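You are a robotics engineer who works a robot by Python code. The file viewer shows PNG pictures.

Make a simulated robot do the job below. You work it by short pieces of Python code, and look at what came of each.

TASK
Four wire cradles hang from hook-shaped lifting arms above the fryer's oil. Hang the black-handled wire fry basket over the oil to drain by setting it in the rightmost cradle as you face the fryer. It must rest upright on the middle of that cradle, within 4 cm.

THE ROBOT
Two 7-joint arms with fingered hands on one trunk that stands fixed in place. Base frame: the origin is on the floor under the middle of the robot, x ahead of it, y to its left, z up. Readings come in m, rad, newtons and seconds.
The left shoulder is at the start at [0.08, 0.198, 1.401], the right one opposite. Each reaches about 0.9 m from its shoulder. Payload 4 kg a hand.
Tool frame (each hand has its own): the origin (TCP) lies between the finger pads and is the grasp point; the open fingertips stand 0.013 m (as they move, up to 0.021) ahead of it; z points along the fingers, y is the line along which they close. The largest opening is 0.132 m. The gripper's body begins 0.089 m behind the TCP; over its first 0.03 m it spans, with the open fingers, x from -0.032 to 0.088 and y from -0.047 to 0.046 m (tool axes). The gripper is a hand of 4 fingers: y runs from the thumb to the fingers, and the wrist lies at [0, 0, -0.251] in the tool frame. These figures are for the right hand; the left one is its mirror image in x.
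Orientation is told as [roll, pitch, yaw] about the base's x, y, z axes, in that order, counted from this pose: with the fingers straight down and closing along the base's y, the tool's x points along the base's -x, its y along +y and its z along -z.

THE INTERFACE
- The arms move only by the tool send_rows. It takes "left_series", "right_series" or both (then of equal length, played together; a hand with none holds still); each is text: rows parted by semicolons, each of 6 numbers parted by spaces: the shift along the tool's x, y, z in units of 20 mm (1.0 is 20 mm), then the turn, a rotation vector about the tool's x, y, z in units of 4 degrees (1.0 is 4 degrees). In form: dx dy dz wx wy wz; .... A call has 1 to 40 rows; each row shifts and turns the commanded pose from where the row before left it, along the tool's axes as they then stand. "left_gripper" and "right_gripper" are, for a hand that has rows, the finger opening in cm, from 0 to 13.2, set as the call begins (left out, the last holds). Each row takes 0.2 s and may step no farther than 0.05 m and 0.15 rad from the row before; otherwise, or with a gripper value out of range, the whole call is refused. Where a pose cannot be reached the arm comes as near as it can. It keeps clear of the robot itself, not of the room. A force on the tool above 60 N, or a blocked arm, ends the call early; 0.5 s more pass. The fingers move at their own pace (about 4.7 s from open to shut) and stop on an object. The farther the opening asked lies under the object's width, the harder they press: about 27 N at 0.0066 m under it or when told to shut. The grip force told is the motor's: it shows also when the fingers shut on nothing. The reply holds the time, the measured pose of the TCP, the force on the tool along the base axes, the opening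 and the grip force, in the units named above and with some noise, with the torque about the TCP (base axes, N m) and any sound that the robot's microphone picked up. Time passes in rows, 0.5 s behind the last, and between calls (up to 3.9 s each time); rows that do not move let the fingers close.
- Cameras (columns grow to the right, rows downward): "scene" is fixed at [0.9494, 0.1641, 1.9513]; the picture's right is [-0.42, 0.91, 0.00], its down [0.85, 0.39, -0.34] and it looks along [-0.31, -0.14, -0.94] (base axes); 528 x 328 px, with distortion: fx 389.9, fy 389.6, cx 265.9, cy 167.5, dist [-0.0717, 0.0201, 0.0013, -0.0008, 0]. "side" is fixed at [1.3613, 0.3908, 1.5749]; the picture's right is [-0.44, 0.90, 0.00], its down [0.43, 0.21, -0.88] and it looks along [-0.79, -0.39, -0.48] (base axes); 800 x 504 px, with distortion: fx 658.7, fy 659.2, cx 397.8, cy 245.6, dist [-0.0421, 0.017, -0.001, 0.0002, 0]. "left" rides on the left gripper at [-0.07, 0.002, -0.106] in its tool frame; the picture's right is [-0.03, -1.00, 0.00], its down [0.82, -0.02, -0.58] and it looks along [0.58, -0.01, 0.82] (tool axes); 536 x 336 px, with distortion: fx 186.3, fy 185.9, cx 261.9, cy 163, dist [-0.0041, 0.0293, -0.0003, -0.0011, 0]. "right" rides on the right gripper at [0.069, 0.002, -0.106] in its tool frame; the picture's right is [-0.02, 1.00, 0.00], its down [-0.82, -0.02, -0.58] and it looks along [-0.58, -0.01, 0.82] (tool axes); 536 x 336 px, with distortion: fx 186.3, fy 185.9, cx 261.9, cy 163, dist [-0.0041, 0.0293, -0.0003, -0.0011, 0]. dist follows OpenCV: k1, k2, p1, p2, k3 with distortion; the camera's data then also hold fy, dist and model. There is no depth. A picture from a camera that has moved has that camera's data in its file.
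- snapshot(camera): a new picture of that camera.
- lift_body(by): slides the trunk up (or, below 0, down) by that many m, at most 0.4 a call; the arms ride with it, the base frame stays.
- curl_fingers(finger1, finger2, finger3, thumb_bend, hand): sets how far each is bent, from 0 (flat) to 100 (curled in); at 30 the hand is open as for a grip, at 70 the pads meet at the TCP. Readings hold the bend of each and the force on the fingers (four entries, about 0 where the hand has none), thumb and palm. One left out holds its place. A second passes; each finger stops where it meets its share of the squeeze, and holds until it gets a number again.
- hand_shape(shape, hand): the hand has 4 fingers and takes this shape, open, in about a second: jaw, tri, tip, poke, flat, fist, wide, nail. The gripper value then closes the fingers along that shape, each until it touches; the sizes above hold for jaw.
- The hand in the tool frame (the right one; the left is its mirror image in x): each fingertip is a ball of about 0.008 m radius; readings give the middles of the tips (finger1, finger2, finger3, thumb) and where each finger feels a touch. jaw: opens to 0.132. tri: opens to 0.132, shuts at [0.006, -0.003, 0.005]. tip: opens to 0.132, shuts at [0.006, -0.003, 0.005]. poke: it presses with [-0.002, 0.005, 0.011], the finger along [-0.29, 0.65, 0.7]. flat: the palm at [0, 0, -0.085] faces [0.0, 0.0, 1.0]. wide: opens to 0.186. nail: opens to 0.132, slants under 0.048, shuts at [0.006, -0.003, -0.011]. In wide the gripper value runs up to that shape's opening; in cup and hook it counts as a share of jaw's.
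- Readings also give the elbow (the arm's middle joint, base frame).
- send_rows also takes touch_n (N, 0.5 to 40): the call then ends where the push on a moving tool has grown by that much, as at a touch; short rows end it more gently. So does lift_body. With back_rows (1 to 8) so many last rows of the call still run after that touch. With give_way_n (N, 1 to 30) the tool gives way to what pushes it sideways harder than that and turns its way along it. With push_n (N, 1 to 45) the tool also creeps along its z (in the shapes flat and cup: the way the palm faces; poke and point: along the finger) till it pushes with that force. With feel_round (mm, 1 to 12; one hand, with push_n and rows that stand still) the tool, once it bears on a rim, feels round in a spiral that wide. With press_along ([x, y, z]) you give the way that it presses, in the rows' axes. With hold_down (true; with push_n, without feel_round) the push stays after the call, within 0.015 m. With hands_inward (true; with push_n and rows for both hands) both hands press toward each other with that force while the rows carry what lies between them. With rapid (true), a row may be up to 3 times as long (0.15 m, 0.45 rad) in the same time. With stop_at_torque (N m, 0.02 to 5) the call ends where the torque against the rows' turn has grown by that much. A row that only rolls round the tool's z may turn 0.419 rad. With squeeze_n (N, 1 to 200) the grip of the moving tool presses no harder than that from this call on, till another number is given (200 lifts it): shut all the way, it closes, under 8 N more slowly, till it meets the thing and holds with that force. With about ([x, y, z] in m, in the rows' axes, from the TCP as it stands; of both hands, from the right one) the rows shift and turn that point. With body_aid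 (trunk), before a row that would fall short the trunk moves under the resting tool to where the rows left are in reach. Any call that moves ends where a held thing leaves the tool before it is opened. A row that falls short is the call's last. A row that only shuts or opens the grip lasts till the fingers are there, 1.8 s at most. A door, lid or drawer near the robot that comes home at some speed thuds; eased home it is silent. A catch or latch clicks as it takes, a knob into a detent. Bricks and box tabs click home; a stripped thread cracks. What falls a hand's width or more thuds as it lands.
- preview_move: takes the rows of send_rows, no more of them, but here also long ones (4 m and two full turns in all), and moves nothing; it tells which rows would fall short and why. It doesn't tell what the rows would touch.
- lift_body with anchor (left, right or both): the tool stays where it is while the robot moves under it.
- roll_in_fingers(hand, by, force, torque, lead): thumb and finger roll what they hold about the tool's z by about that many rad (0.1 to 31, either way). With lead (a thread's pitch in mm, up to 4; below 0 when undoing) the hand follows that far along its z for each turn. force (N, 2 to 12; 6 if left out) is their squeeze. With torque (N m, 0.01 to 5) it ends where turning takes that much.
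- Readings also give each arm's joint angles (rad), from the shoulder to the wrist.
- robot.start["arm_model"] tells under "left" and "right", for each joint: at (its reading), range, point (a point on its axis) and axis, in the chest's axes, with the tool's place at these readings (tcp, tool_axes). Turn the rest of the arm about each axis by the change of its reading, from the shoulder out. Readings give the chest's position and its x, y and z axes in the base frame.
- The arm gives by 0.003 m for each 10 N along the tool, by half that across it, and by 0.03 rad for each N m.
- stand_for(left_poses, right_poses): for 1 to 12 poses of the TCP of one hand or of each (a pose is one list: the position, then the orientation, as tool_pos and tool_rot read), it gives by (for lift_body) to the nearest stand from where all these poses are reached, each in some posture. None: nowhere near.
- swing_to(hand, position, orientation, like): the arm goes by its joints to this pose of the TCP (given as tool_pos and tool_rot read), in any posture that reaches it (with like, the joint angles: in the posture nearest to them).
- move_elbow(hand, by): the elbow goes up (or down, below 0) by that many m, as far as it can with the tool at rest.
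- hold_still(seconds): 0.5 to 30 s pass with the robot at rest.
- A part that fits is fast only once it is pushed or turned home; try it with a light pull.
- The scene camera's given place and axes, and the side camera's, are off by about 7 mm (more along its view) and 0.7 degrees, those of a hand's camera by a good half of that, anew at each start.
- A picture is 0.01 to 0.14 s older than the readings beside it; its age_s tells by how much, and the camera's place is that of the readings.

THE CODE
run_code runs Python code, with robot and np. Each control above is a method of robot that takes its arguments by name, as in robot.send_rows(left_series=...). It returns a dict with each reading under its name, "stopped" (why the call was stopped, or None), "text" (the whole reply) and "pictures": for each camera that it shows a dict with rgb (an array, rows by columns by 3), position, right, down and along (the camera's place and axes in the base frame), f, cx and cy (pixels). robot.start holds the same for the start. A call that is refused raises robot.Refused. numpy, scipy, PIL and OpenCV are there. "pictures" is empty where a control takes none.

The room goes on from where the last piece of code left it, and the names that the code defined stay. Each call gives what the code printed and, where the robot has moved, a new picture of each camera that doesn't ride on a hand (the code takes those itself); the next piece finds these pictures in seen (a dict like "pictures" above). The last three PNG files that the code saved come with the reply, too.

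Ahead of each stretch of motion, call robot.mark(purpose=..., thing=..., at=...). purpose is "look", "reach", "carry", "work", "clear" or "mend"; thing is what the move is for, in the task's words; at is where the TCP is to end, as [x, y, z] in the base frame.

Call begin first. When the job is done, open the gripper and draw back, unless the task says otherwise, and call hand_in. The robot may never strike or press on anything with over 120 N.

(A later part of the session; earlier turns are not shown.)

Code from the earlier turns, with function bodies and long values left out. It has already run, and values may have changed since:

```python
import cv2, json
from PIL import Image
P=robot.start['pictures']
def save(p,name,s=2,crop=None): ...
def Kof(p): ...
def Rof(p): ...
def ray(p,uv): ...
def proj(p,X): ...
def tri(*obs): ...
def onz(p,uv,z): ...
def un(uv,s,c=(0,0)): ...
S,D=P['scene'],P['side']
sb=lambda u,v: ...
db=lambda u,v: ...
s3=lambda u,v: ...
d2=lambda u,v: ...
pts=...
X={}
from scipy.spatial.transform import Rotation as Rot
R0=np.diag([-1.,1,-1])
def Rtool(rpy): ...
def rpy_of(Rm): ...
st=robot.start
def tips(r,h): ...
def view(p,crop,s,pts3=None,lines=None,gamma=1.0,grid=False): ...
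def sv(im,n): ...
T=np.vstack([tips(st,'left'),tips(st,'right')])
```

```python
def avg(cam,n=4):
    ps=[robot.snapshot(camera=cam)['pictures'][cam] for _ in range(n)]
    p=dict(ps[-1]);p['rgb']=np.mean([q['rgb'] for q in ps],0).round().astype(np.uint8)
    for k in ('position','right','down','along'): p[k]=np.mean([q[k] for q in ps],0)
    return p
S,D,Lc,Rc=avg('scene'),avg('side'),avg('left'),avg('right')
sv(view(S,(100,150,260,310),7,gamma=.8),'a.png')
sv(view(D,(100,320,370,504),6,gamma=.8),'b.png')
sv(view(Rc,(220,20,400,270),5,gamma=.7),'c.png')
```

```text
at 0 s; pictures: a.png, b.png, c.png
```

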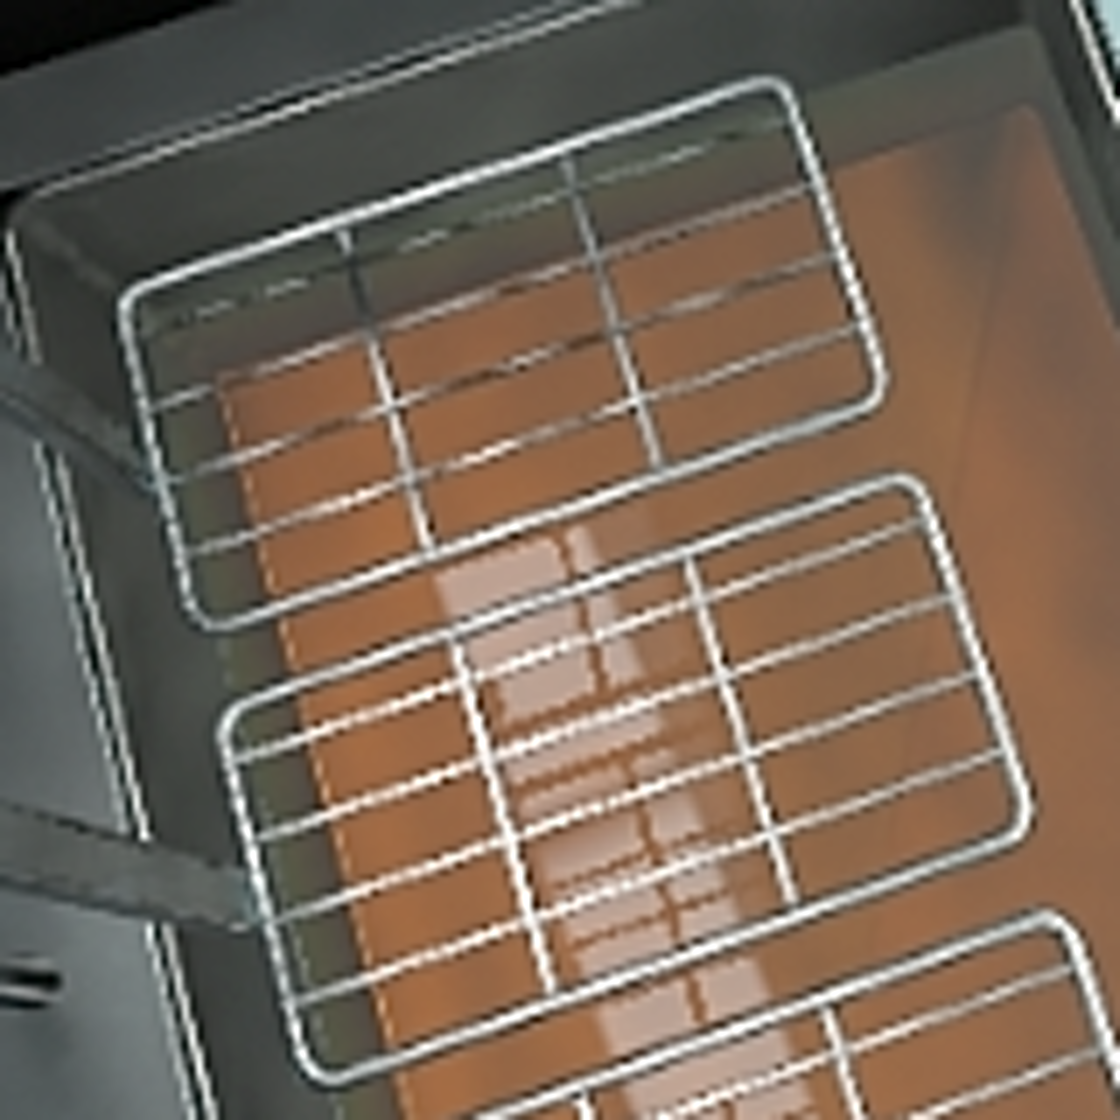

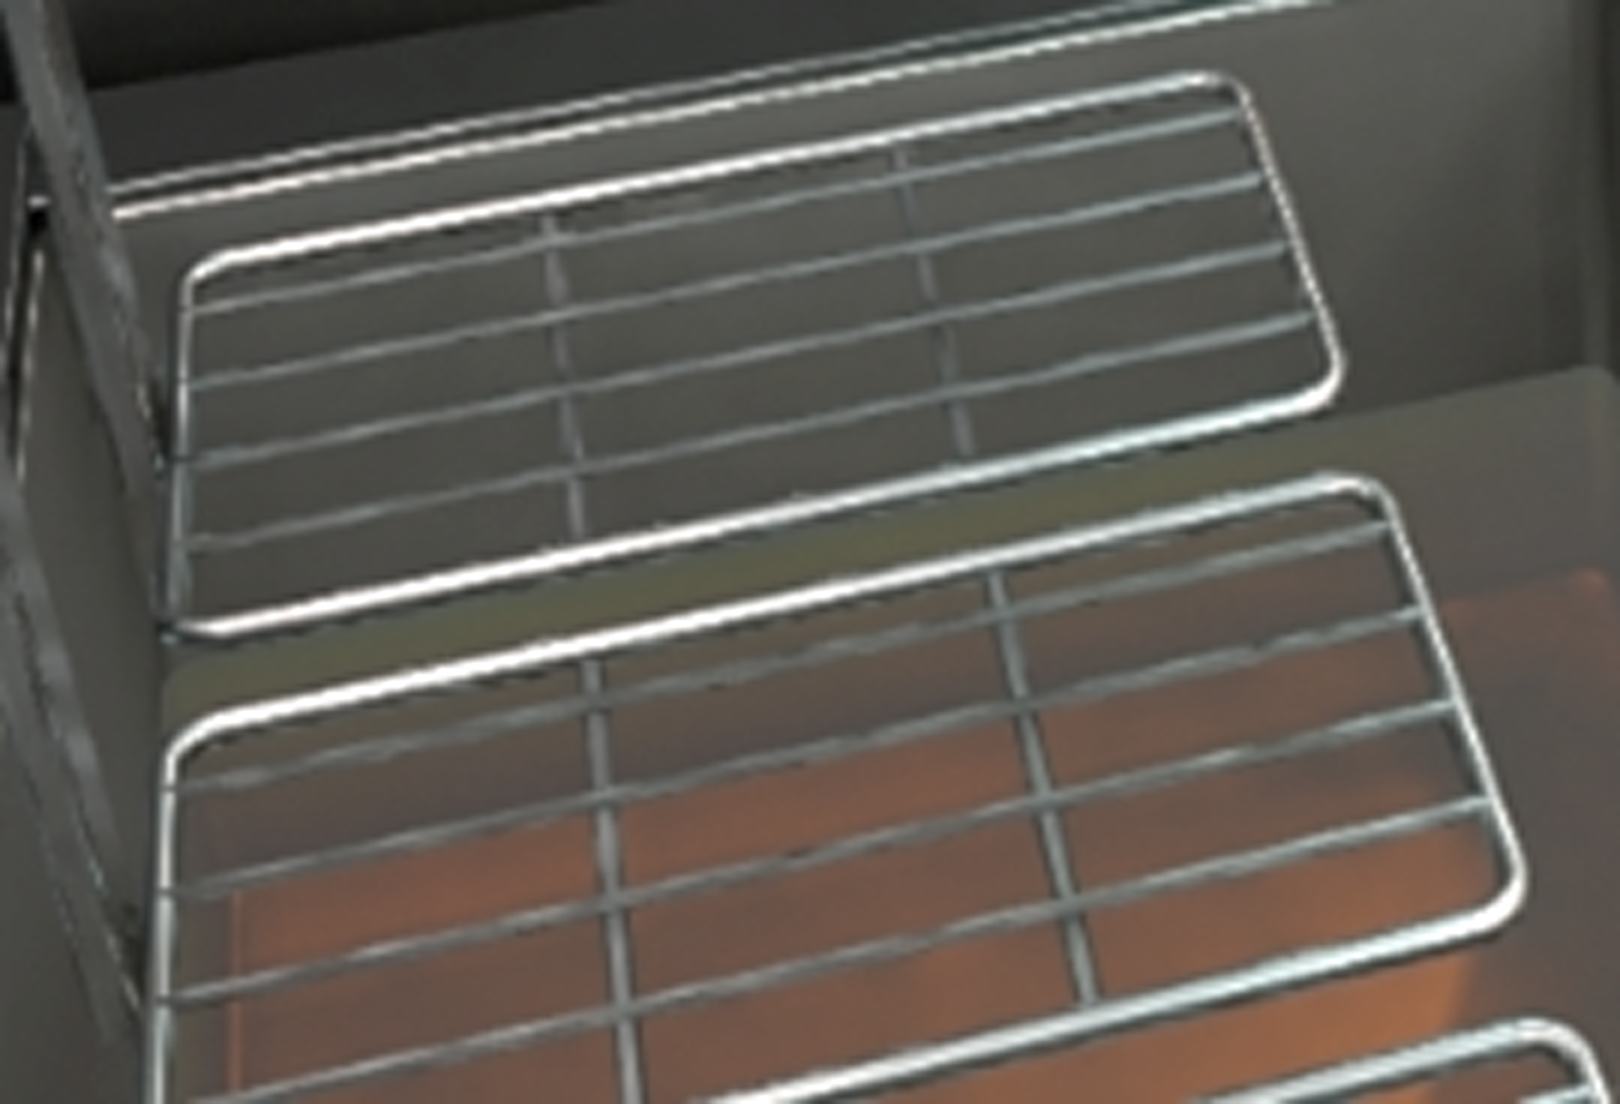

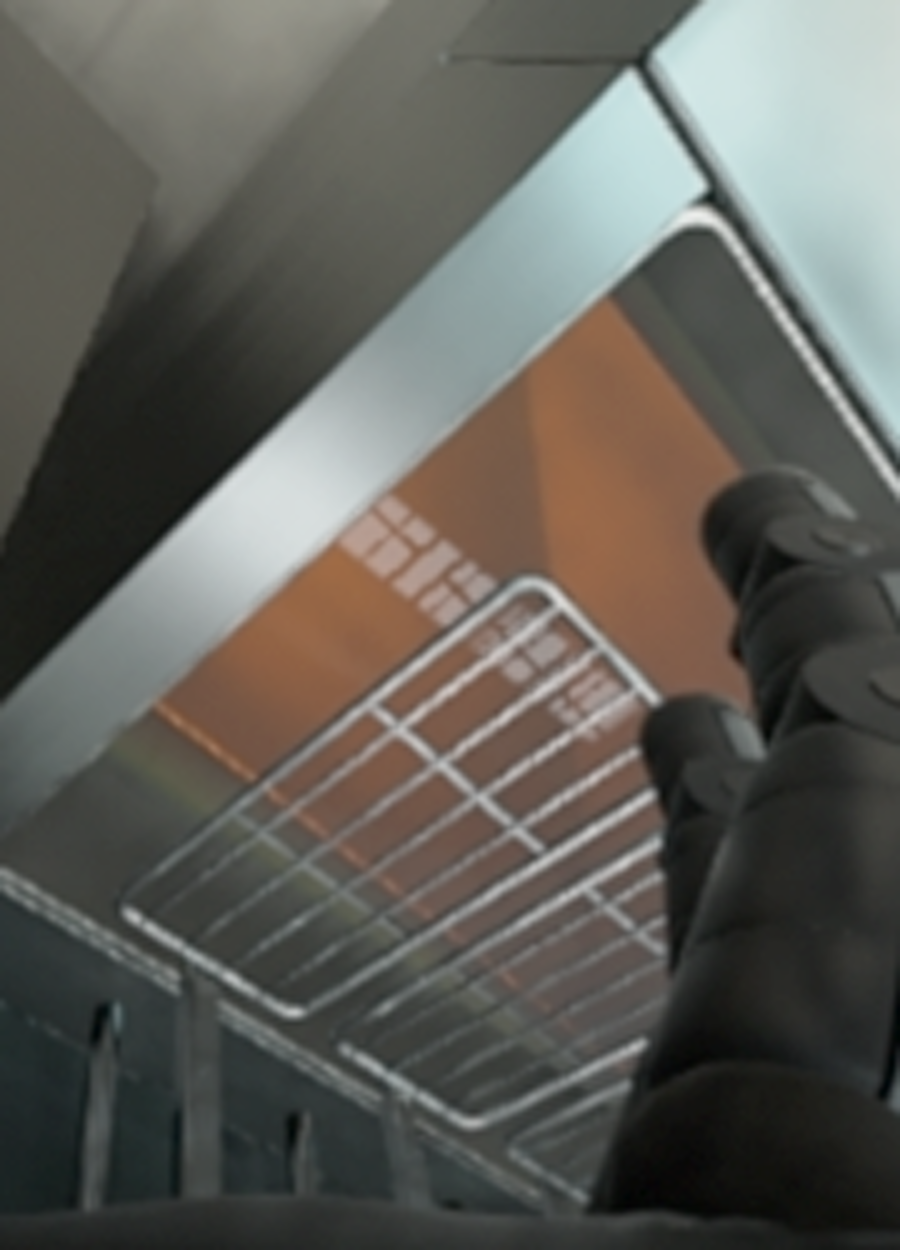

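```python
sv(view(Lc,(0,0,536,336),3,tips(st,'left'),gamma=.6),'a.png')
sv(view(Rc,(0,0,536,336),3,tips(st,'right'),gamma=.6),'b.png')
sv(np.hstack([view(S,(280,110,350,220),10,gamma=.7),view(D,(425,185,515,322),8,gamma=.7)[np.r_[0:1096,[1095]*4]]]),'c.png')
print(proj(Lc,tips(st,'left')),proj(Rc,tips(st,'right')))
```

```text
[[145.4779 126.0456]
 [159.9908 171.3635]
 [354.653  174.9206]
 [370.1728 133.4191]] [[381.1183 124.1792]
 [363.2765 168.8522]
 [166.4971 172.8026]
 [147.6284 130.9461]]
at 0 s; pictures: a.png, b.png, c.png
```

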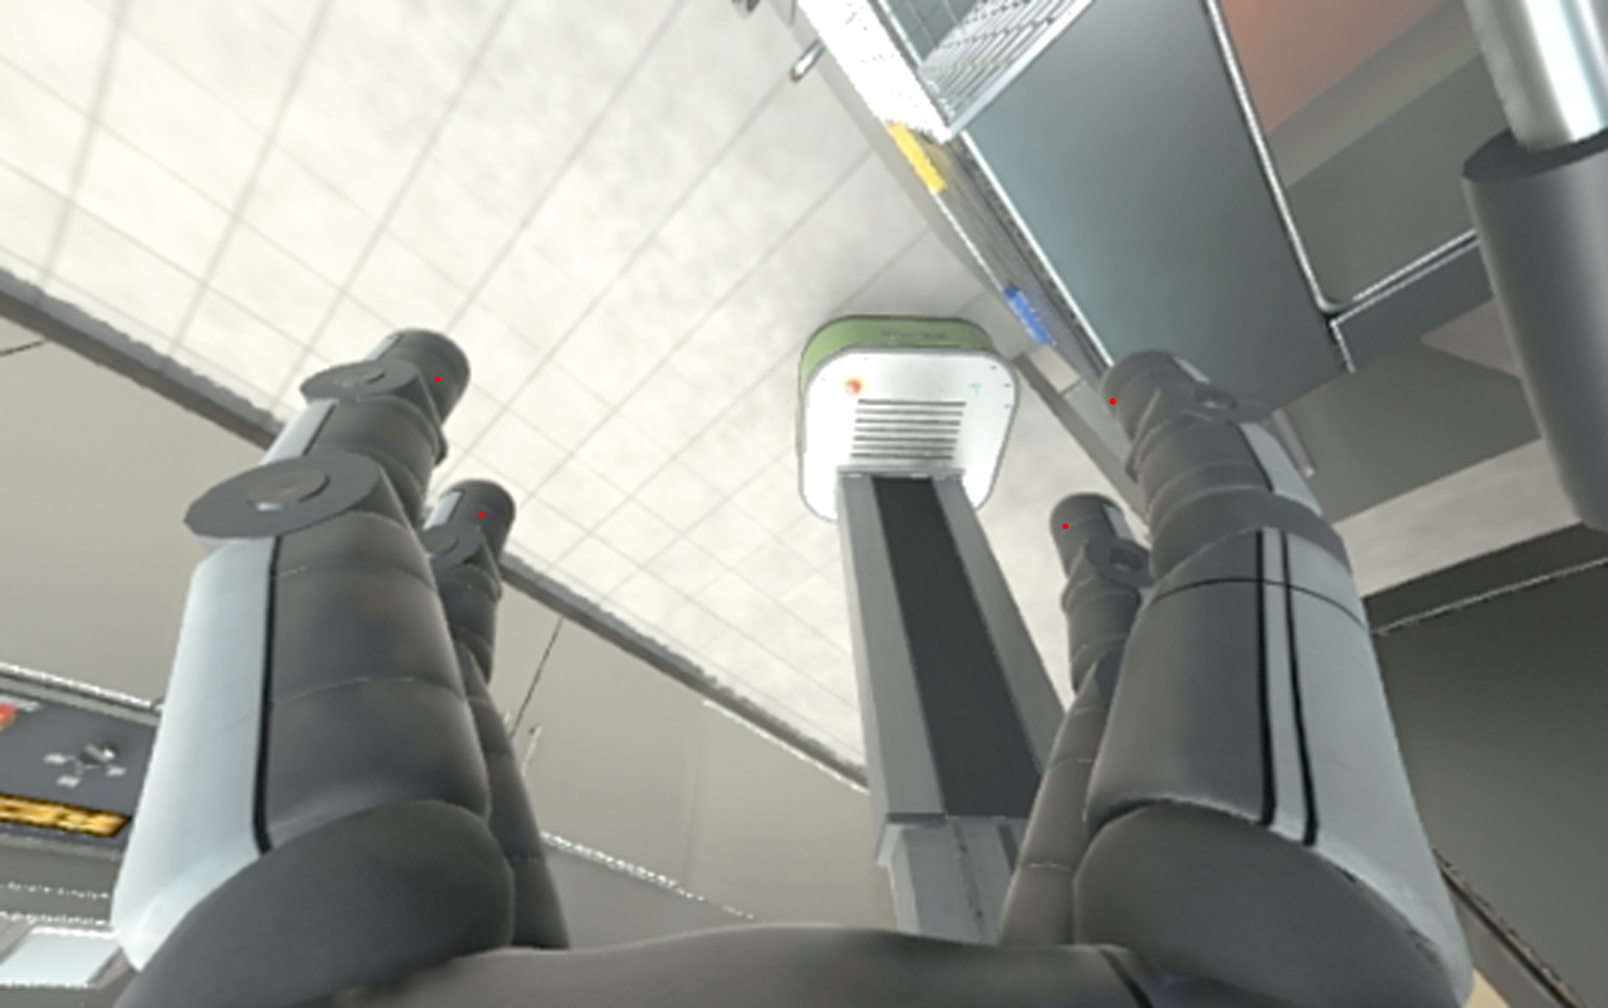

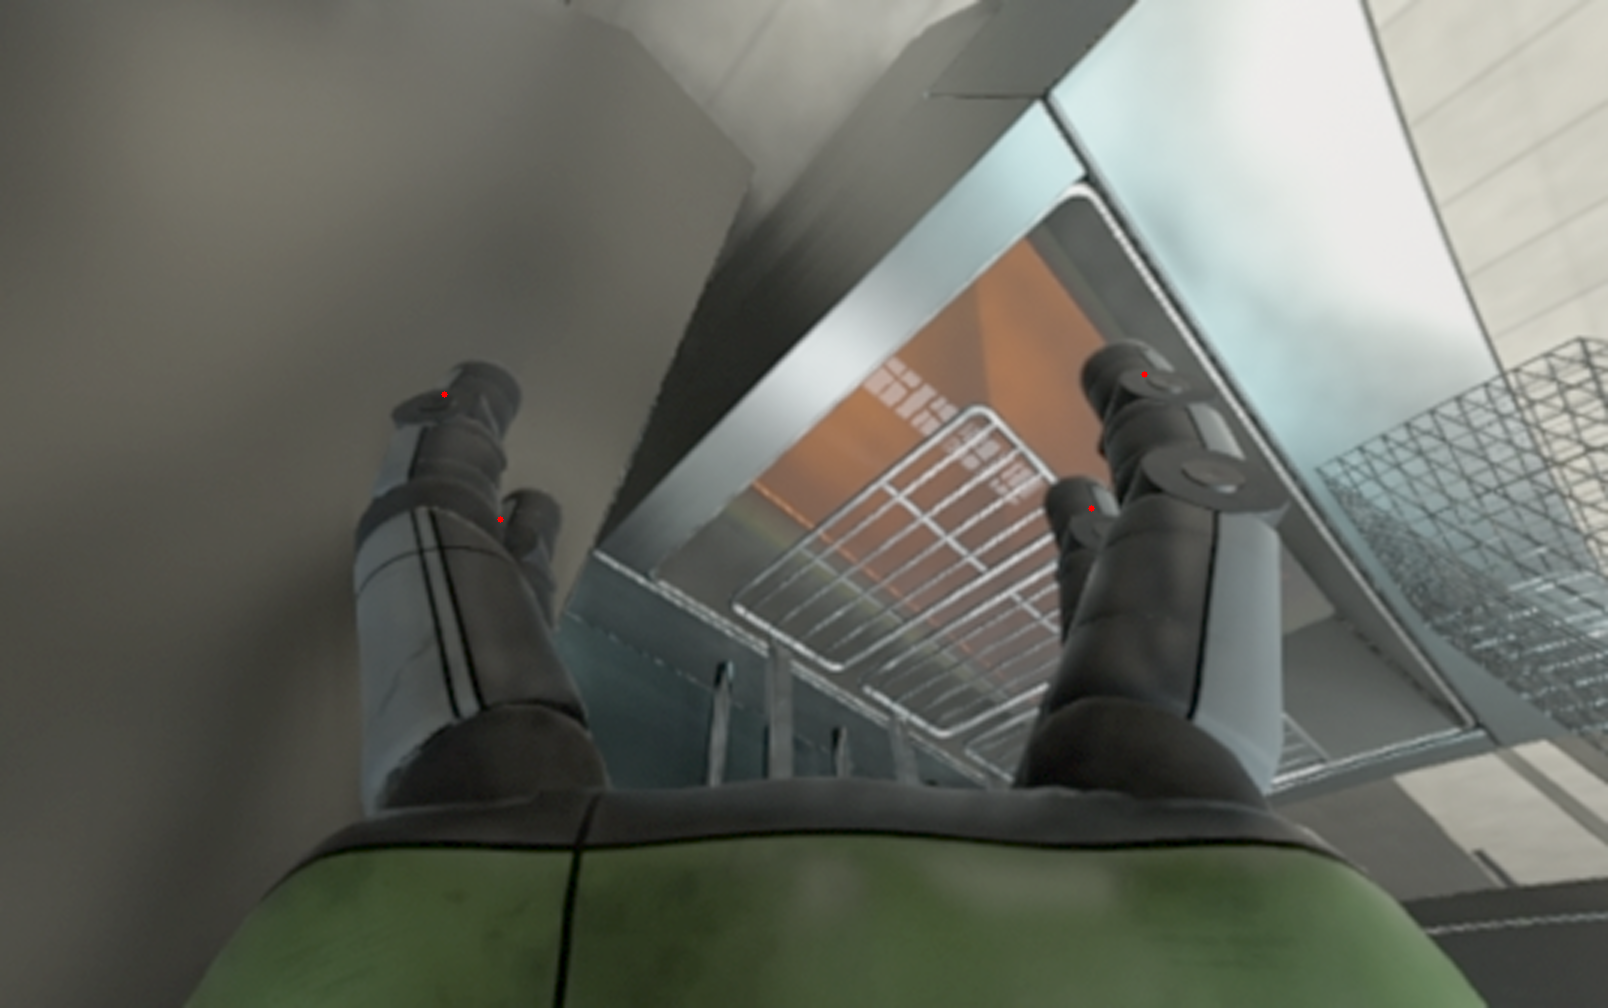

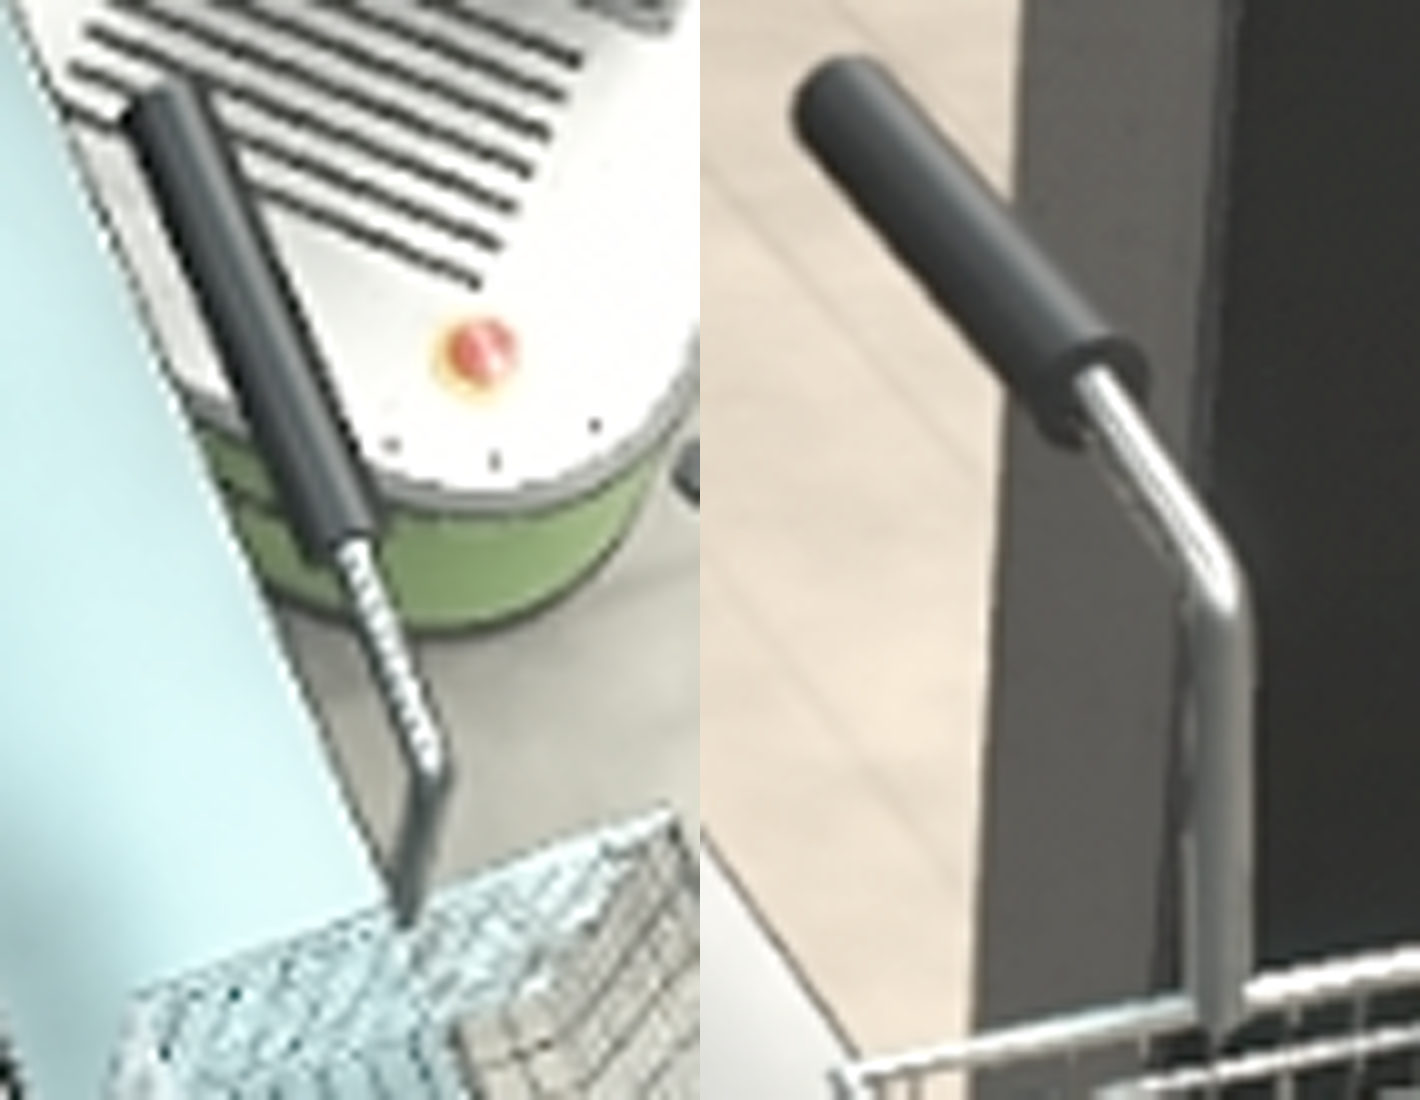

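```python
from scipy.optimize import least_squares
sa=lambda u,v:un((u,v),7,(100,150)); da=lambda u,v:un((u,v),6,(100,320)); ra=lambda u,v:un((u,v),5,(220,20)); x3=lambda u,v:un((u,v),3)
sh=lambda u,v:un((u,v),10,(280,110)); dh=lambda u,v:un((u-700,v),8,(425,185))
nomL=np.array([[-.018,.074,.005],[.018,.074,.005],[.018,-.074,.005],[-.018,-.074,.005]]);nomR=nomL*[-1,1,1]
T=np.vstack([np.array(st['left_tool_pos'])+nomL@Rtool(st['left_tool_rot']).T,np.array(st['right_tool_pos'])+nomR@Rtool(st['right_tool_rot']).T])
ctrl=[(0,S,T[0],un((669,572),8,(335,115)),.7),(0,S,T[2],un((178,220),8,(335,115)),.7),(0,S,T[3],un((128,338),8,(335,115)),.7),
(0,S,T[4],un((678,478),8,(120,15)),.7),(0,S,T[5],un((616,572),8,(120,15)),.7),(0,S,T[6],un((180,394),8,(120,15)),.7),
(1,D,T[0],un((1143,902),8,(505,130)),.8),(1,D,T[3],un((207,720),8,(505,130)),.8)]
for i,uv in zip((4,5,6,7),((889,733),(788,795),(199,676),(303,618))): ctrl.append((1,D,T[i],un(uv,8,(200,80)),.7))
for i,uv in enumerate(((420,375),(478,514),(1086,527),(1148,395))): ctrl.append((2,Lc,T[i],x3(*uv),2))
for i,uv in enumerate(((1126,382),(1080,510),(527,520),(480,402))): ctrl.append((3,Rc,T[4+i],x3(*uv),2))
ties={
'c1a1':[(0,S,sa(574,188)),(1,D,da(908,178)),(3,Rc,ra(398,727))],
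'c1a2':[(0,S,sa(595,259)),(1,D,da(922,246)),(3,Rc,ra(439,763))],
'c1a3':[(0,S,sa(616,330)),(1,D,da(936,317)),(3,Rc,ra(478,796))],
'c1a4':[(0,S,sa(637,402)),(1,D,da(951,393)),(3,Rc,ra(514,828))],
'c1b2':[(0,S,sa(372,336)),(1,D,da(559,315)),(3,Rc,ra(297,862))],
'c1b3':[(0,S,sa(392,408)),(1,D,da(566,390)),(3,Rc,ra(337,887))],
'c1b4':[(0,S,sa(412,482)),(1,D,da(574,470))],
'c2a1':[(0,S,sa(699,598)),(1,D,da(1003,613)),(3,Rc,ra(603,905))],
'c2a4':[(0,S,sa(772,833)),(1,D,da(1068,908))],
'c2b1':[(0,S,sa(465,683)),(1,D,da(595,702))],
'c2b4':[(0,S,sa(532,921)),(1,D,da(623,1012))],
'ledge_in':[(0,S,s3(728,349)),(1,D,d2(727,588)),(3,Rc,ra(640,62)),(2,Lc,x3(1345,371))],
'ledge_out':[(0,S,sb(115,30)),(1,D,db(84,455))],
'rimA':[(0,S,sb(203,658)),(1,D,db(172,597))],'rimB':[(0,S,sb(524,546)),(1,D,db(540,522))],'rimC':[(0,S,sb(808,1190)),(1,D,db(1022,1036))],'rimD':[(0,S,sb(458,1326)),(1,D,db(560,1161))],
'h_end':[(0,S,sh(160,108)),(1,D,dh(842,108))],'h_front':[(0,S,sh(343,552)),(1,D,dh(1097,390)),(2,Lc,x3(1565,128))],
'bend':[(0,S,sh(433,778)),(1,D,dh(1218,590))],'root':[(0,S,sh(403,915)),(1,D,dh(1218,1005))],
'hook1':[(0,S,s3(233,552)),(1,D,d2(168,470))],'hook2':[(0,S,s3(281,790)),(1,D,d2(143,612))],
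'estop':[(0,S,sh(482,352)),(2,Lc,x3(852,386))],
'botA':[(1,D,db(155,1000)),(3,Rc,x3(1316,469)),(0,S,sb(170,752))],
}
def corr(p,c):
    q=dict(p);Rm=Rof(p);U,_,V=np.linalg.svd(Rm);Rm=U@V
    q['position']=np.array(p['position'])+Rm@c[:3];Rn=Rm@Rot.from_rotvec(c[3:]).as_matrix()
    q['right'],q['down'],q['along']=Rn.T;return q
def BA():
    names=list(ties);x0=np.r_[np.zeros(24),np.concatenate([tri(*[(p,uv) for _,p,uv in ties[n]])[0] for n in names])]
    sig=np.array([[.006,.006,.01,.01,.01,.01]]*2+[[.004,.004,.006,.006,.006,.006]]*2)
    def f(x):
        C=x[:24].reshape(4,6);Xs=dict(zip(names,x[24:].reshape(-1,3)));r=[(C/sig).ravel()]
        for i,p,Xw,uv,s in ctrl: r.append((proj(corr(p,C[i]),Xw)[0]-uv)/s)
        for n in names:
            for i,p,uv in ties[n]: r.append((proj(corr(p,C[i]),Xs[n])[0]-uv)/(.4 if n[0]=='c' else (3 if (i==2 and n[0]=='h') else 1)))
        z=np.array([Xs[n][2] for n in names if n[0]=='c']);r.append((z-z.mean())/.001)
        z=np.array([Xs[n][2] for n in names if n[:3]=='rim']);r.append((z-z.mean())/.001)
        return np.concatenate(r)
    s=least_squares(f,x0,loss='soft_l1',x_scale=.01);print('cost',s.cost,len(s.fun),np.abs(s.fun).max())
    return s.x[:24].reshape(4,6),dict(zip(names,s.x[24:].reshape(-1,3)))
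C,X=BA();print(C)
for n in X: print(n,X[n])
S2,D2,L2,R2=corr(S,C[0]),corr(D,C[1]),corr(Lc,C[2]),corr(Rc,C[3])
```

```text
cost 17.348804172016244 201 1.5684442956735438
[[ 0.0018 -0.0092 -0.0011  0.0026  0.0043 -0.0093]
 [ 0.0008  0.0014 -0.0046  0.0026 -0.0052 -0.0028]
 [-0.0019 -0.0004  0.0067 -0.0073 -0.0008  0.0024]
 [-0.0016 -0.001  -0.009  -0.0029 -0.0037  0.0015]]
c1a1 [ 0.7264 -0.1836  0.9467]
c1a2 [ 0.7479 -0.1625  0.9468]
c1a3 [ 0.7692 -0.1417  0.9468]
c1a4 [ 0.7907 -0.1208  0.9467]
c1b2 [ 0.8111 -0.2267  0.9464]
c1b3 [ 0.8319 -0.2057  0.946 ]
c1b4 [ 0.8541 -0.1833  0.9469]
c2a1 [ 0.8466 -0.0644  0.9466]
c2a4 [ 0.9109 -0.0003  0.9465]
c2b1 [ 0.9106 -0.1273  0.947 ]
c2b4 [ 0.9746 -0.0637  0.947 ]
ledge_in [ 0.4806 -0.1233  0.926 ]
ledge_out [ 0.4001 -0.041   0.9278]
rimA [0.7201 0.1344 1.099 ]
rimB [0.6268 0.2274 1.0993]
rimC [0.8054 0.4053 1.0993]
rimD [0.898  0.3111 1.0992]
h_end [0.5555 0.0605 1.1854]
h_front [0.6312 0.1386 1.1793]
bend [0.6681 0.1735 1.1704]
root [0.6763 0.1812 1.0994]
hook1 [ 0.8867 -0.2892  1.1974]
hook2 [ 1.0066 -0.1684  1.197 ]
estop [0.1306 0.1275 0.223 ]
botA [0.7215 0.1339 0.9294]
at 0 s; pictures: none, as the robot has not moved
```

```python
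ang=np.radians(44.9);u=np.array([np.cos(ang),np.sin(ang),0]);w=np.array([np.sin(ang),-np.cos(ang),0]);ez=np.array([0,0,1.])
ab=lambda p:np.array([p@u,p@w,p[2]]);W=lambda a,b,z:a*u+b*w+z*ez
for n in X: print(n,ab(X[n]))
for nm,uv in dict(f1=(812,180),f2=(862,322),b1=(143,410),b2=(178,555),r1=(342,222),r2=(563,143),l1=(432,558),l2=(660,478)).items(): print(nm,ab(onz(S2,sa(*uv),.947)))
for uv in ((148,490),(160,465),(255,925),(240,875)): print('hookfoot',ab(onz(S2,sa(*uv),.947)))
def cyl(p,A,B,r):
    d=(B-A)/np.linalg.norm(B-A);out=[]
    v=A-p['position'];v-=d*(v@d);dist=np.linalg.norm(v);v/=dist;n=np.cross(d,v)
    for s_ in (1,-1):
        o=s_*n*r*np.sqrt(1-(r/dist)**2)-v*r*r/dist;out.append((A+o,B+o))
    t=np.linspace(0,2*np.pi,17)
    for Q in (A,B):
        c=[Q+r*(np.cos(a)*n+np.sin(a)*v) for a in t];out+=list(zip(c[:-1],c[1:]))
    return out
def hm(p,X): return cyl(p,X['h_end'],X['h_front'],.009)+cyl(p,X['h_front'],X['bend'],.005)[:2]+cyl(p,X['bend'],X['root'],.005)[:2]
sv(np.hstack([view(S2,(280,110,350,220),10,lines=hm(S2,X),gamma=.7),view(D2,(425,185,515,322),8,lines=hm(D2,X),gamma=.7)[np.r_[0:1096,[1095]*4]],view(L2,(456,0,536,220),5,lines=hm(L2,X)[:-2],gamma=.6)]),'c.png')
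# the grey box on the right hand and the camera on the left
for nm,h,a,b in (('Rbox','right',un((1117-880,278),8,(120,15)),un((340,168),8,(200,80))),('Lcam','left',un((489,495),8,(335,115)),un((705,155),8,(505,130)))):
    q,e=tri((S2,a),(D2,b));print(nm,(q-st[h+'_tool_pos'])@Rtool(st[h+'_tool_rot']),e)
sv(view(D2,(190,0,340,200),6,gamma=.6),'a.png');sv(view(D2,(510,40,680,260),6,gamma=.7),'b.png')
```

```text
c1a1 [0.3849 0.6428 0.9467]
c1a2 [0.4151 0.6431 0.9468]
c1a3 [0.4449 0.6433 0.9468]
c1a4 [0.4748 0.6437 0.9467]
c1b2 [0.4146 0.7331 0.9464]
c1b3 [0.4441 0.7329 0.946 ]
c1b4 [0.4756 0.7327 0.9469]
c2a1 [0.5543 0.6432 0.9466]
c2a4 [0.645  0.6432 0.9465]
c2b1 [0.5552 0.7329 0.947 ]
c2b4 [0.6454 0.733  0.947 ]
ledge_in [0.2534 0.4266 0.926 ]
ledge_out [0.2545 0.3115 0.9278]
rimA [0.605  0.4131 1.099 ]
rimB [0.6045 0.2814 1.0993]
rimC [0.8566 0.2814 1.0993]
rimD [0.8557 0.4135 1.0992]
h_end [0.4362 0.3493 1.1854]
h_front [0.5449 0.3474 1.1793]
bend [0.5957 0.3487 1.1704]
root [0.6069 0.349  1.0994]
hook1 [0.4239 0.8307 1.1974]
hook2 [0.5941 0.8298 1.197 ]
estop [0.1825 0.0019 0.223 ]
botA [0.6056 0.4144 0.9294]
f1 [0.4119 0.5545 0.947 ]
f2 [0.4734 0.5537 0.947 ]
b1 [0.4141 0.8232 0.947 ]
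b2 [0.4734 0.8231 0.947 ]
r1 [0.3664 0.7326 0.947 ]
r2 [0.3641 0.6422 0.947 ]
l1 [0.5065 0.733  0.947 ]
l2 [0.5058 0.6439 0.947 ]
hookfoot [0.4453 0.8283 0.947 ]
hookfoot [0.4374 0.8218 0.947 ]
hookfoot [0.6141 0.8278 0.947 ]
hookfoot [0.5952 0.8287 0.947 ]
Rbox [-0.0409 -0.0015 -0.1184] [0.0001, 0.0001]
Lcam [-0.0784  0.0022 -0.1235] [0.0004, 0.0004]
at 0 s; pictures: c.png, a.png, b.png
```

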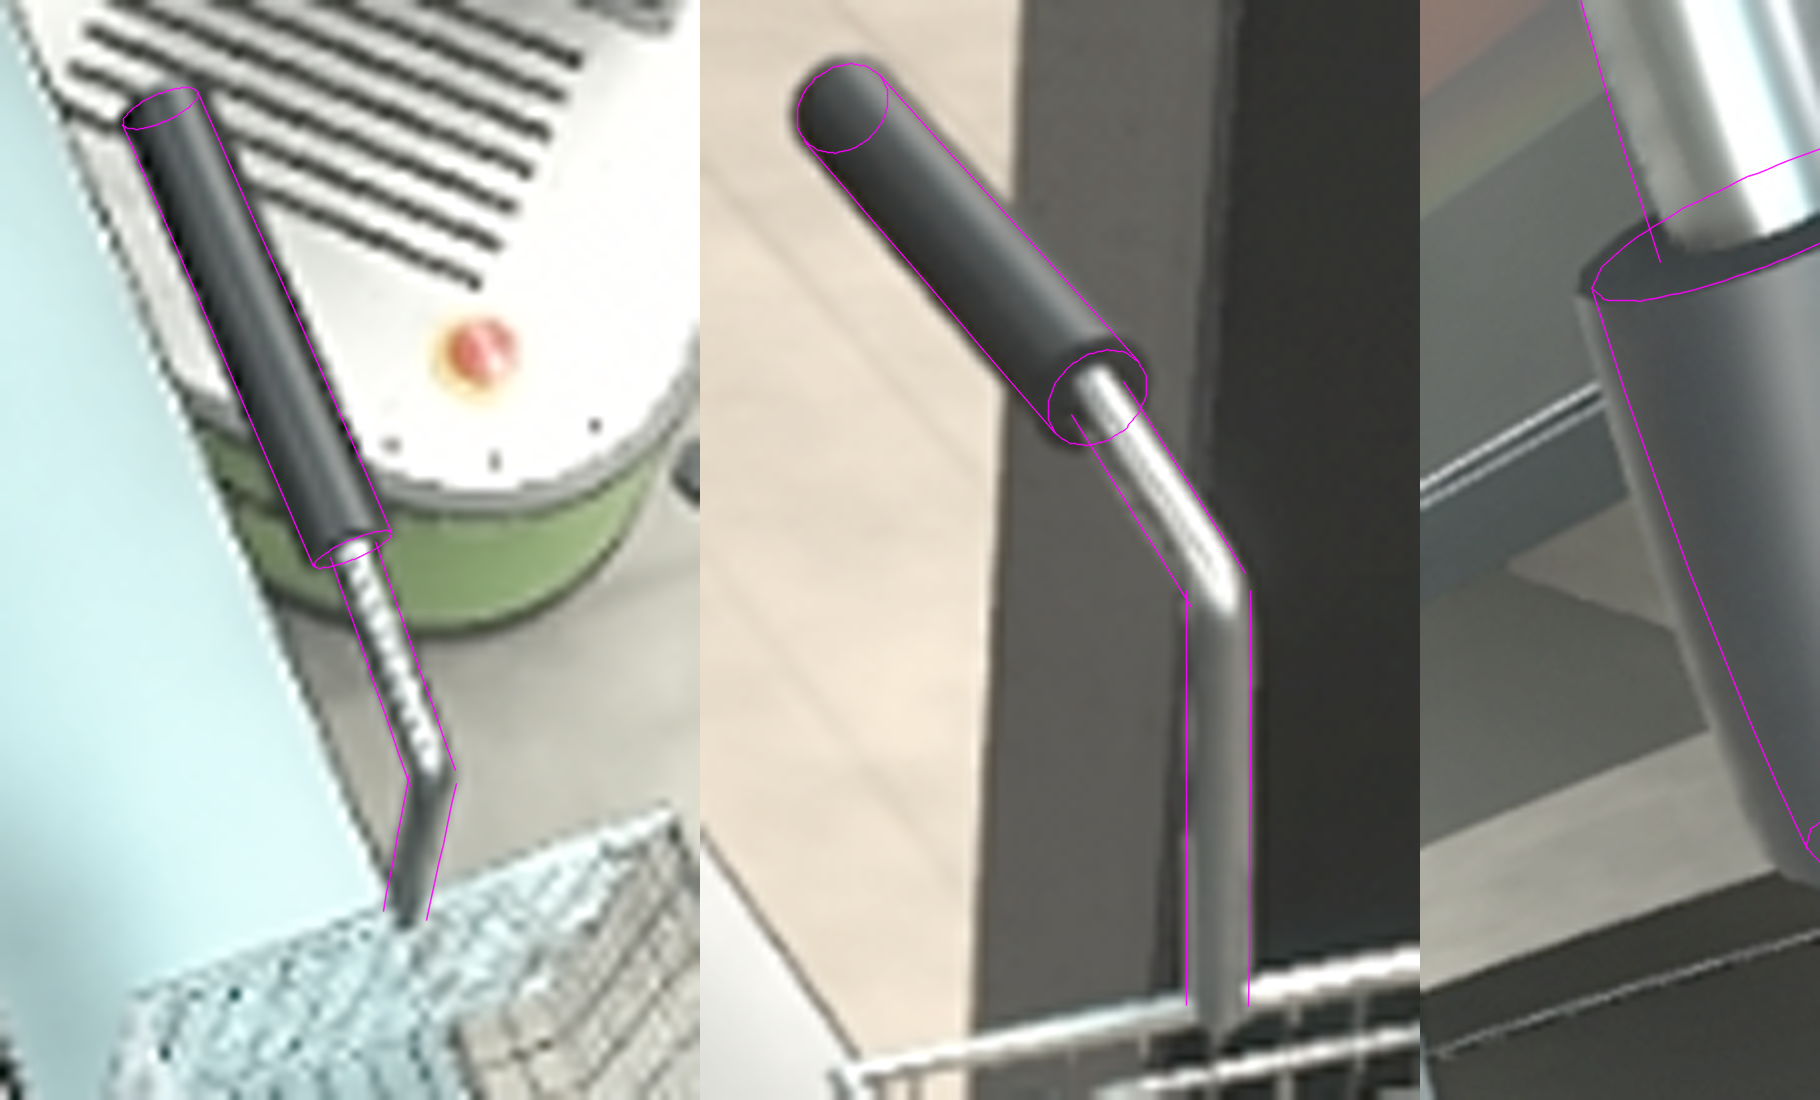

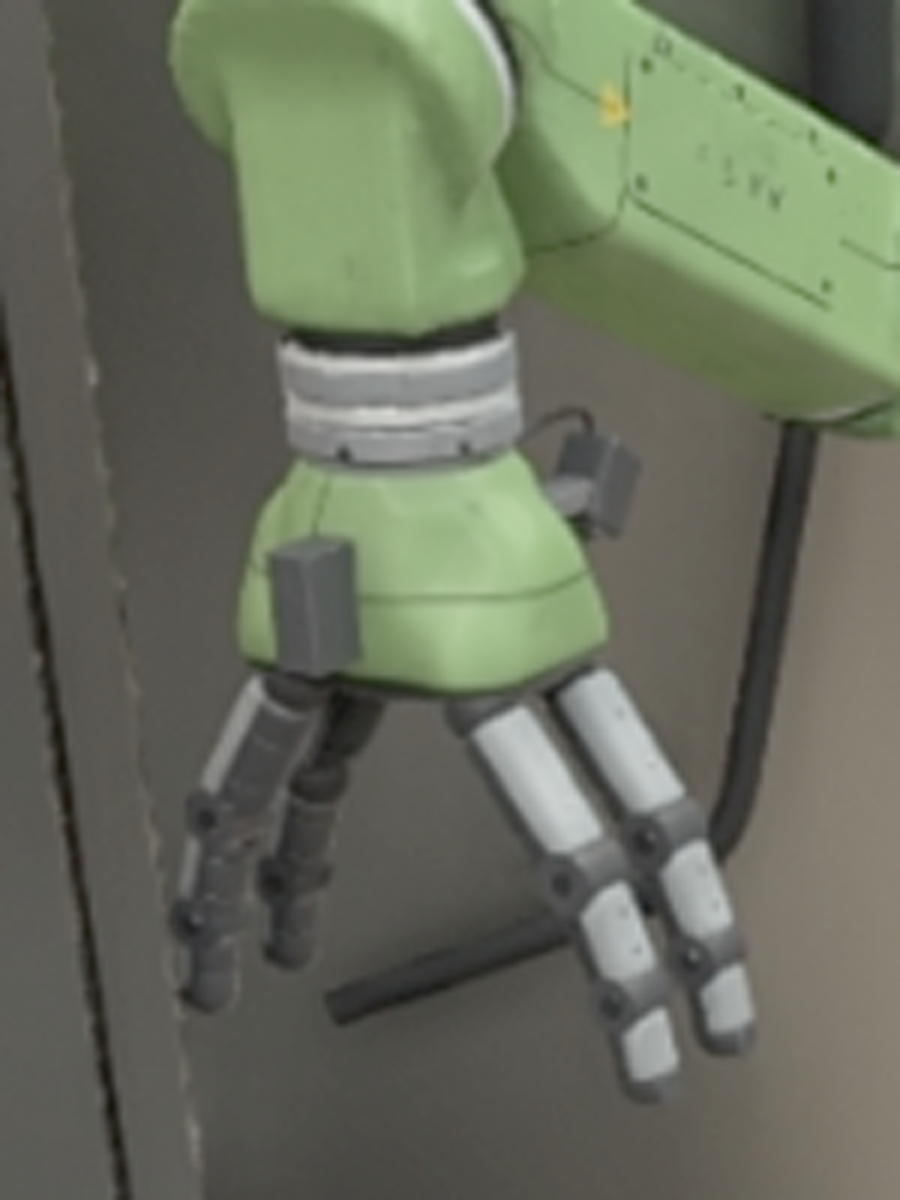

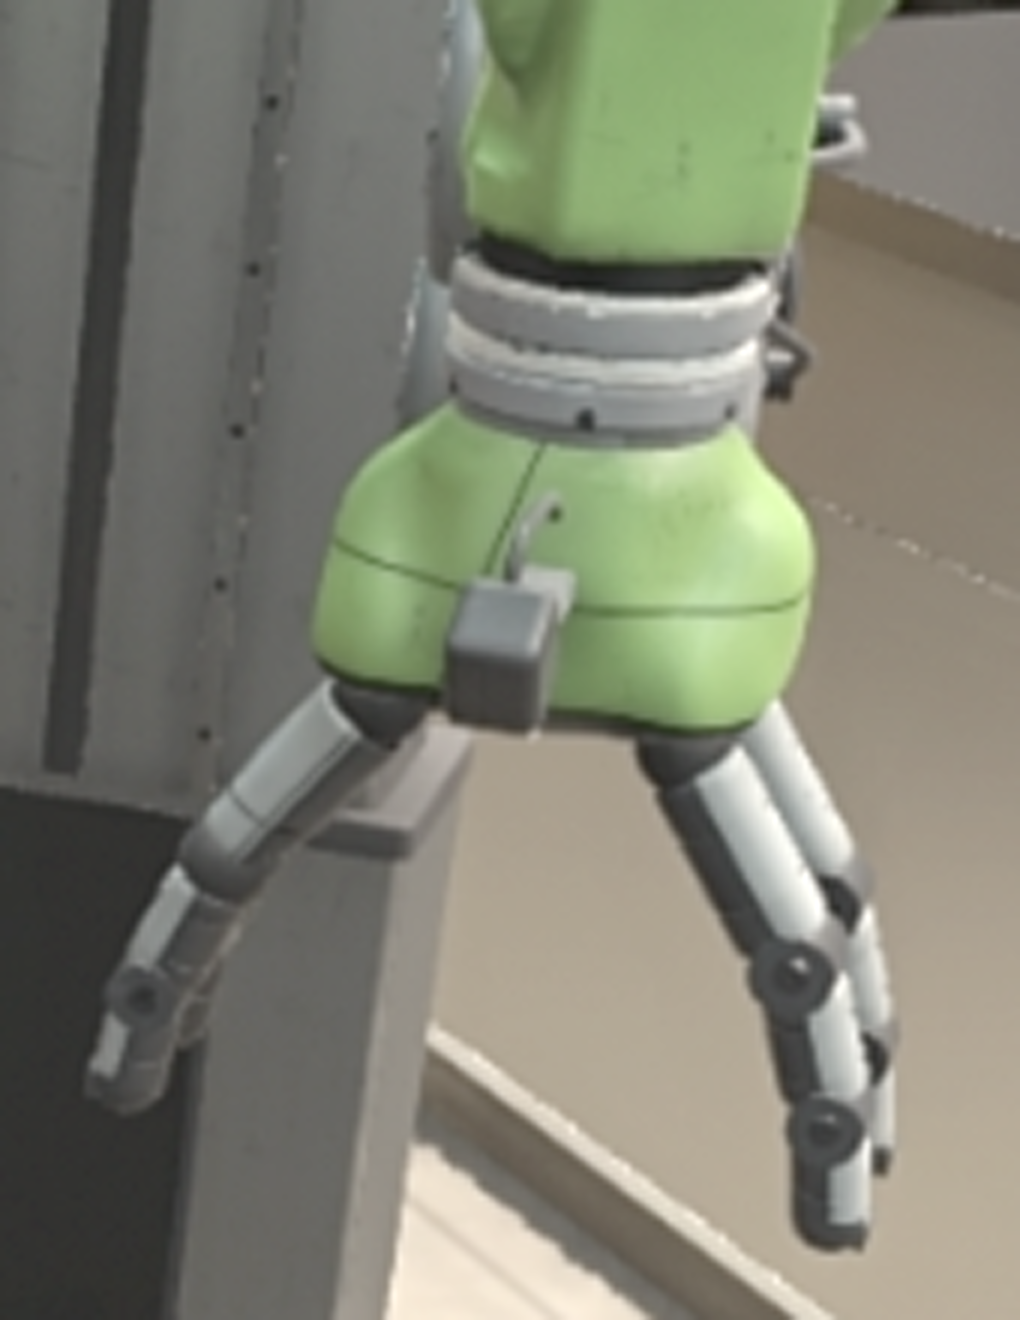

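```python
from scipy.spatial.transform import Slerp
def Rg(az,dep):
    return Rtool([0,-np.radians(90-dep),np.radians(az)])
def rows(p0,R0_,poses):
    out=[];p,Rm=np.array(p0),R0_
    for q,Q in poses:
        d=Rm.T@(q-p)/.02;r=np.degrees(Rot.from_matrix(Rm.T@Q).as_rotvec())/4
        out.append(' '.join('%.4f'%v for v in np.r_[d,r]));p,Rm=q,Q
    return '; '.join(out)
def bez(Pn,t):
    Pn=[np.array(p,float) for p in Pn]
    while len(Pn)>1: Pn=[a*(1-t)+b*t for a,b in zip(Pn[:-1],Pn[1:])]
    return Pn[0]
sm=lambda t:(lambda s:s*s*(3-2*s))(np.clip(t,0,1))
def slerp(A,B,t): return A@Rot.from_rotvec(t*Rot.from_matrix(A.T@B).as_rotvec()).as_matrix()
p0=np.array(st['left_tool_pos']);Rs=Rtool(st['left_tool_rot'])
Bt=np.array([-.018,0,.005])
RG=Rg(44.9,44);pG=W(.563,.3482,1.168)-RG@Bt
pPre=pG+W(-.015,0,.075)
n=16
path1=[(bez([p0,p0+W(0,.02,.07),pPre+W(0,-.03,.03),pPre],sm(i/n)),slerp(Rs,RG,sm(i/n))) for i in range(1,n+1)]
def segd(q,A,B):
    t=np.clip((q-A)@(B-A)/((B-A)@(B-A)),0,1);return np.linalg.norm(q-A-t*(B-A))
for i,(q,Q) in enumerate(path1):
    cl=[]
    for op in (.074,.055,.033):
        tp=q+(nomL*[1,op/.074,1]+[0,0,.006])@Q.T
        cl.append(min(min(segd(t,X['h_end'],X['h_front'])-.018,segd(t,X['h_front'],X['bend'])-.013) for t in tp))
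    print(i,ab(q),np.round(cl,3))
def swing(t,dz):
    c0=W(.7305,.3475,0);c1=W(.4355,.683,0);Rz=Rot.from_euler('z',-np.pi/2*t).as_matrix()
    return (c0+(c1-c0)*t+Rz@(pG-c0)+ez*dz,Rz@RG)
full=path1+[(pG,RG),swing(0,.06)]+[swing(t,.06) for t in np.linspace(.1,1,10)]+[swing(1,.023),swing(1,.12)]
print(robot.preview_move(left_series=rows(p0,Rs,full))['text'])
print(pG,rpy_of(RG),full[-2][0])
```

```text
0 [0.6002 0.2096 1.2054] [0.058 0.074 0.092]
1 [0.5998 0.2118 1.2117] [0.056 0.073 0.091]
2 [0.5986 0.2161 1.2205] [0.055 0.071 0.09 ]
3 [0.5957 0.2229 1.2303] [0.052 0.069 0.087]
4 [0.5909 0.2324 1.2397] [0.05  0.065 0.084]
5 [0.584  0.2446 1.2475] [0.049 0.061 0.078]
6 [0.5755 0.259  1.253 ] [0.041 0.053 0.068]
7 [0.5661 0.2748 1.2558] [0.035 0.043 0.056]
8 [0.5566 0.2908 1.256 ] [0.034 0.036 0.045]
9 [0.5481 0.306  1.254 ] [0.038 0.034 0.036]
10 [0.5412 0.3194 1.2504] [0.044 0.035 0.031]
11 [0.5364 0.3303 1.2459] [0.051 0.038 0.028]
12 [0.5335 0.3385 1.2413] [0.056 0.041 0.028]
13 [0.5323 0.344  1.2373] [0.06  0.044 0.028]
14 [0.5319 0.3472 1.2345] [0.063 0.046 0.029]
15 [0.5319 0.3482 1.2335] [0.062 0.045 0.028]
left hand would fall short: row 11, 12, 13, 14, 15, 16, 17, 18, 19, 20 (row 11: joint 3, 7 at its end (1 is at the shoulder); short by 0.015 m and 0.087 rad; another posture of the arm reaches the last pose; with body_aid the robot looks for a place from which the rows are in reach)
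left fingertips at the last pose, as now bent (base frame): [[0.724, -0.006, 1.289], [0.706, 0.012, 1.263], [0.601, -0.093, 1.263], [0.619, -0.111, 1.289]]
[0.6332 0.1394 1.1585] [-0.     -0.8029  0.7837] [ 0.6605 -0.0468  1.1815]
at 0 s; pictures: scene, side
```

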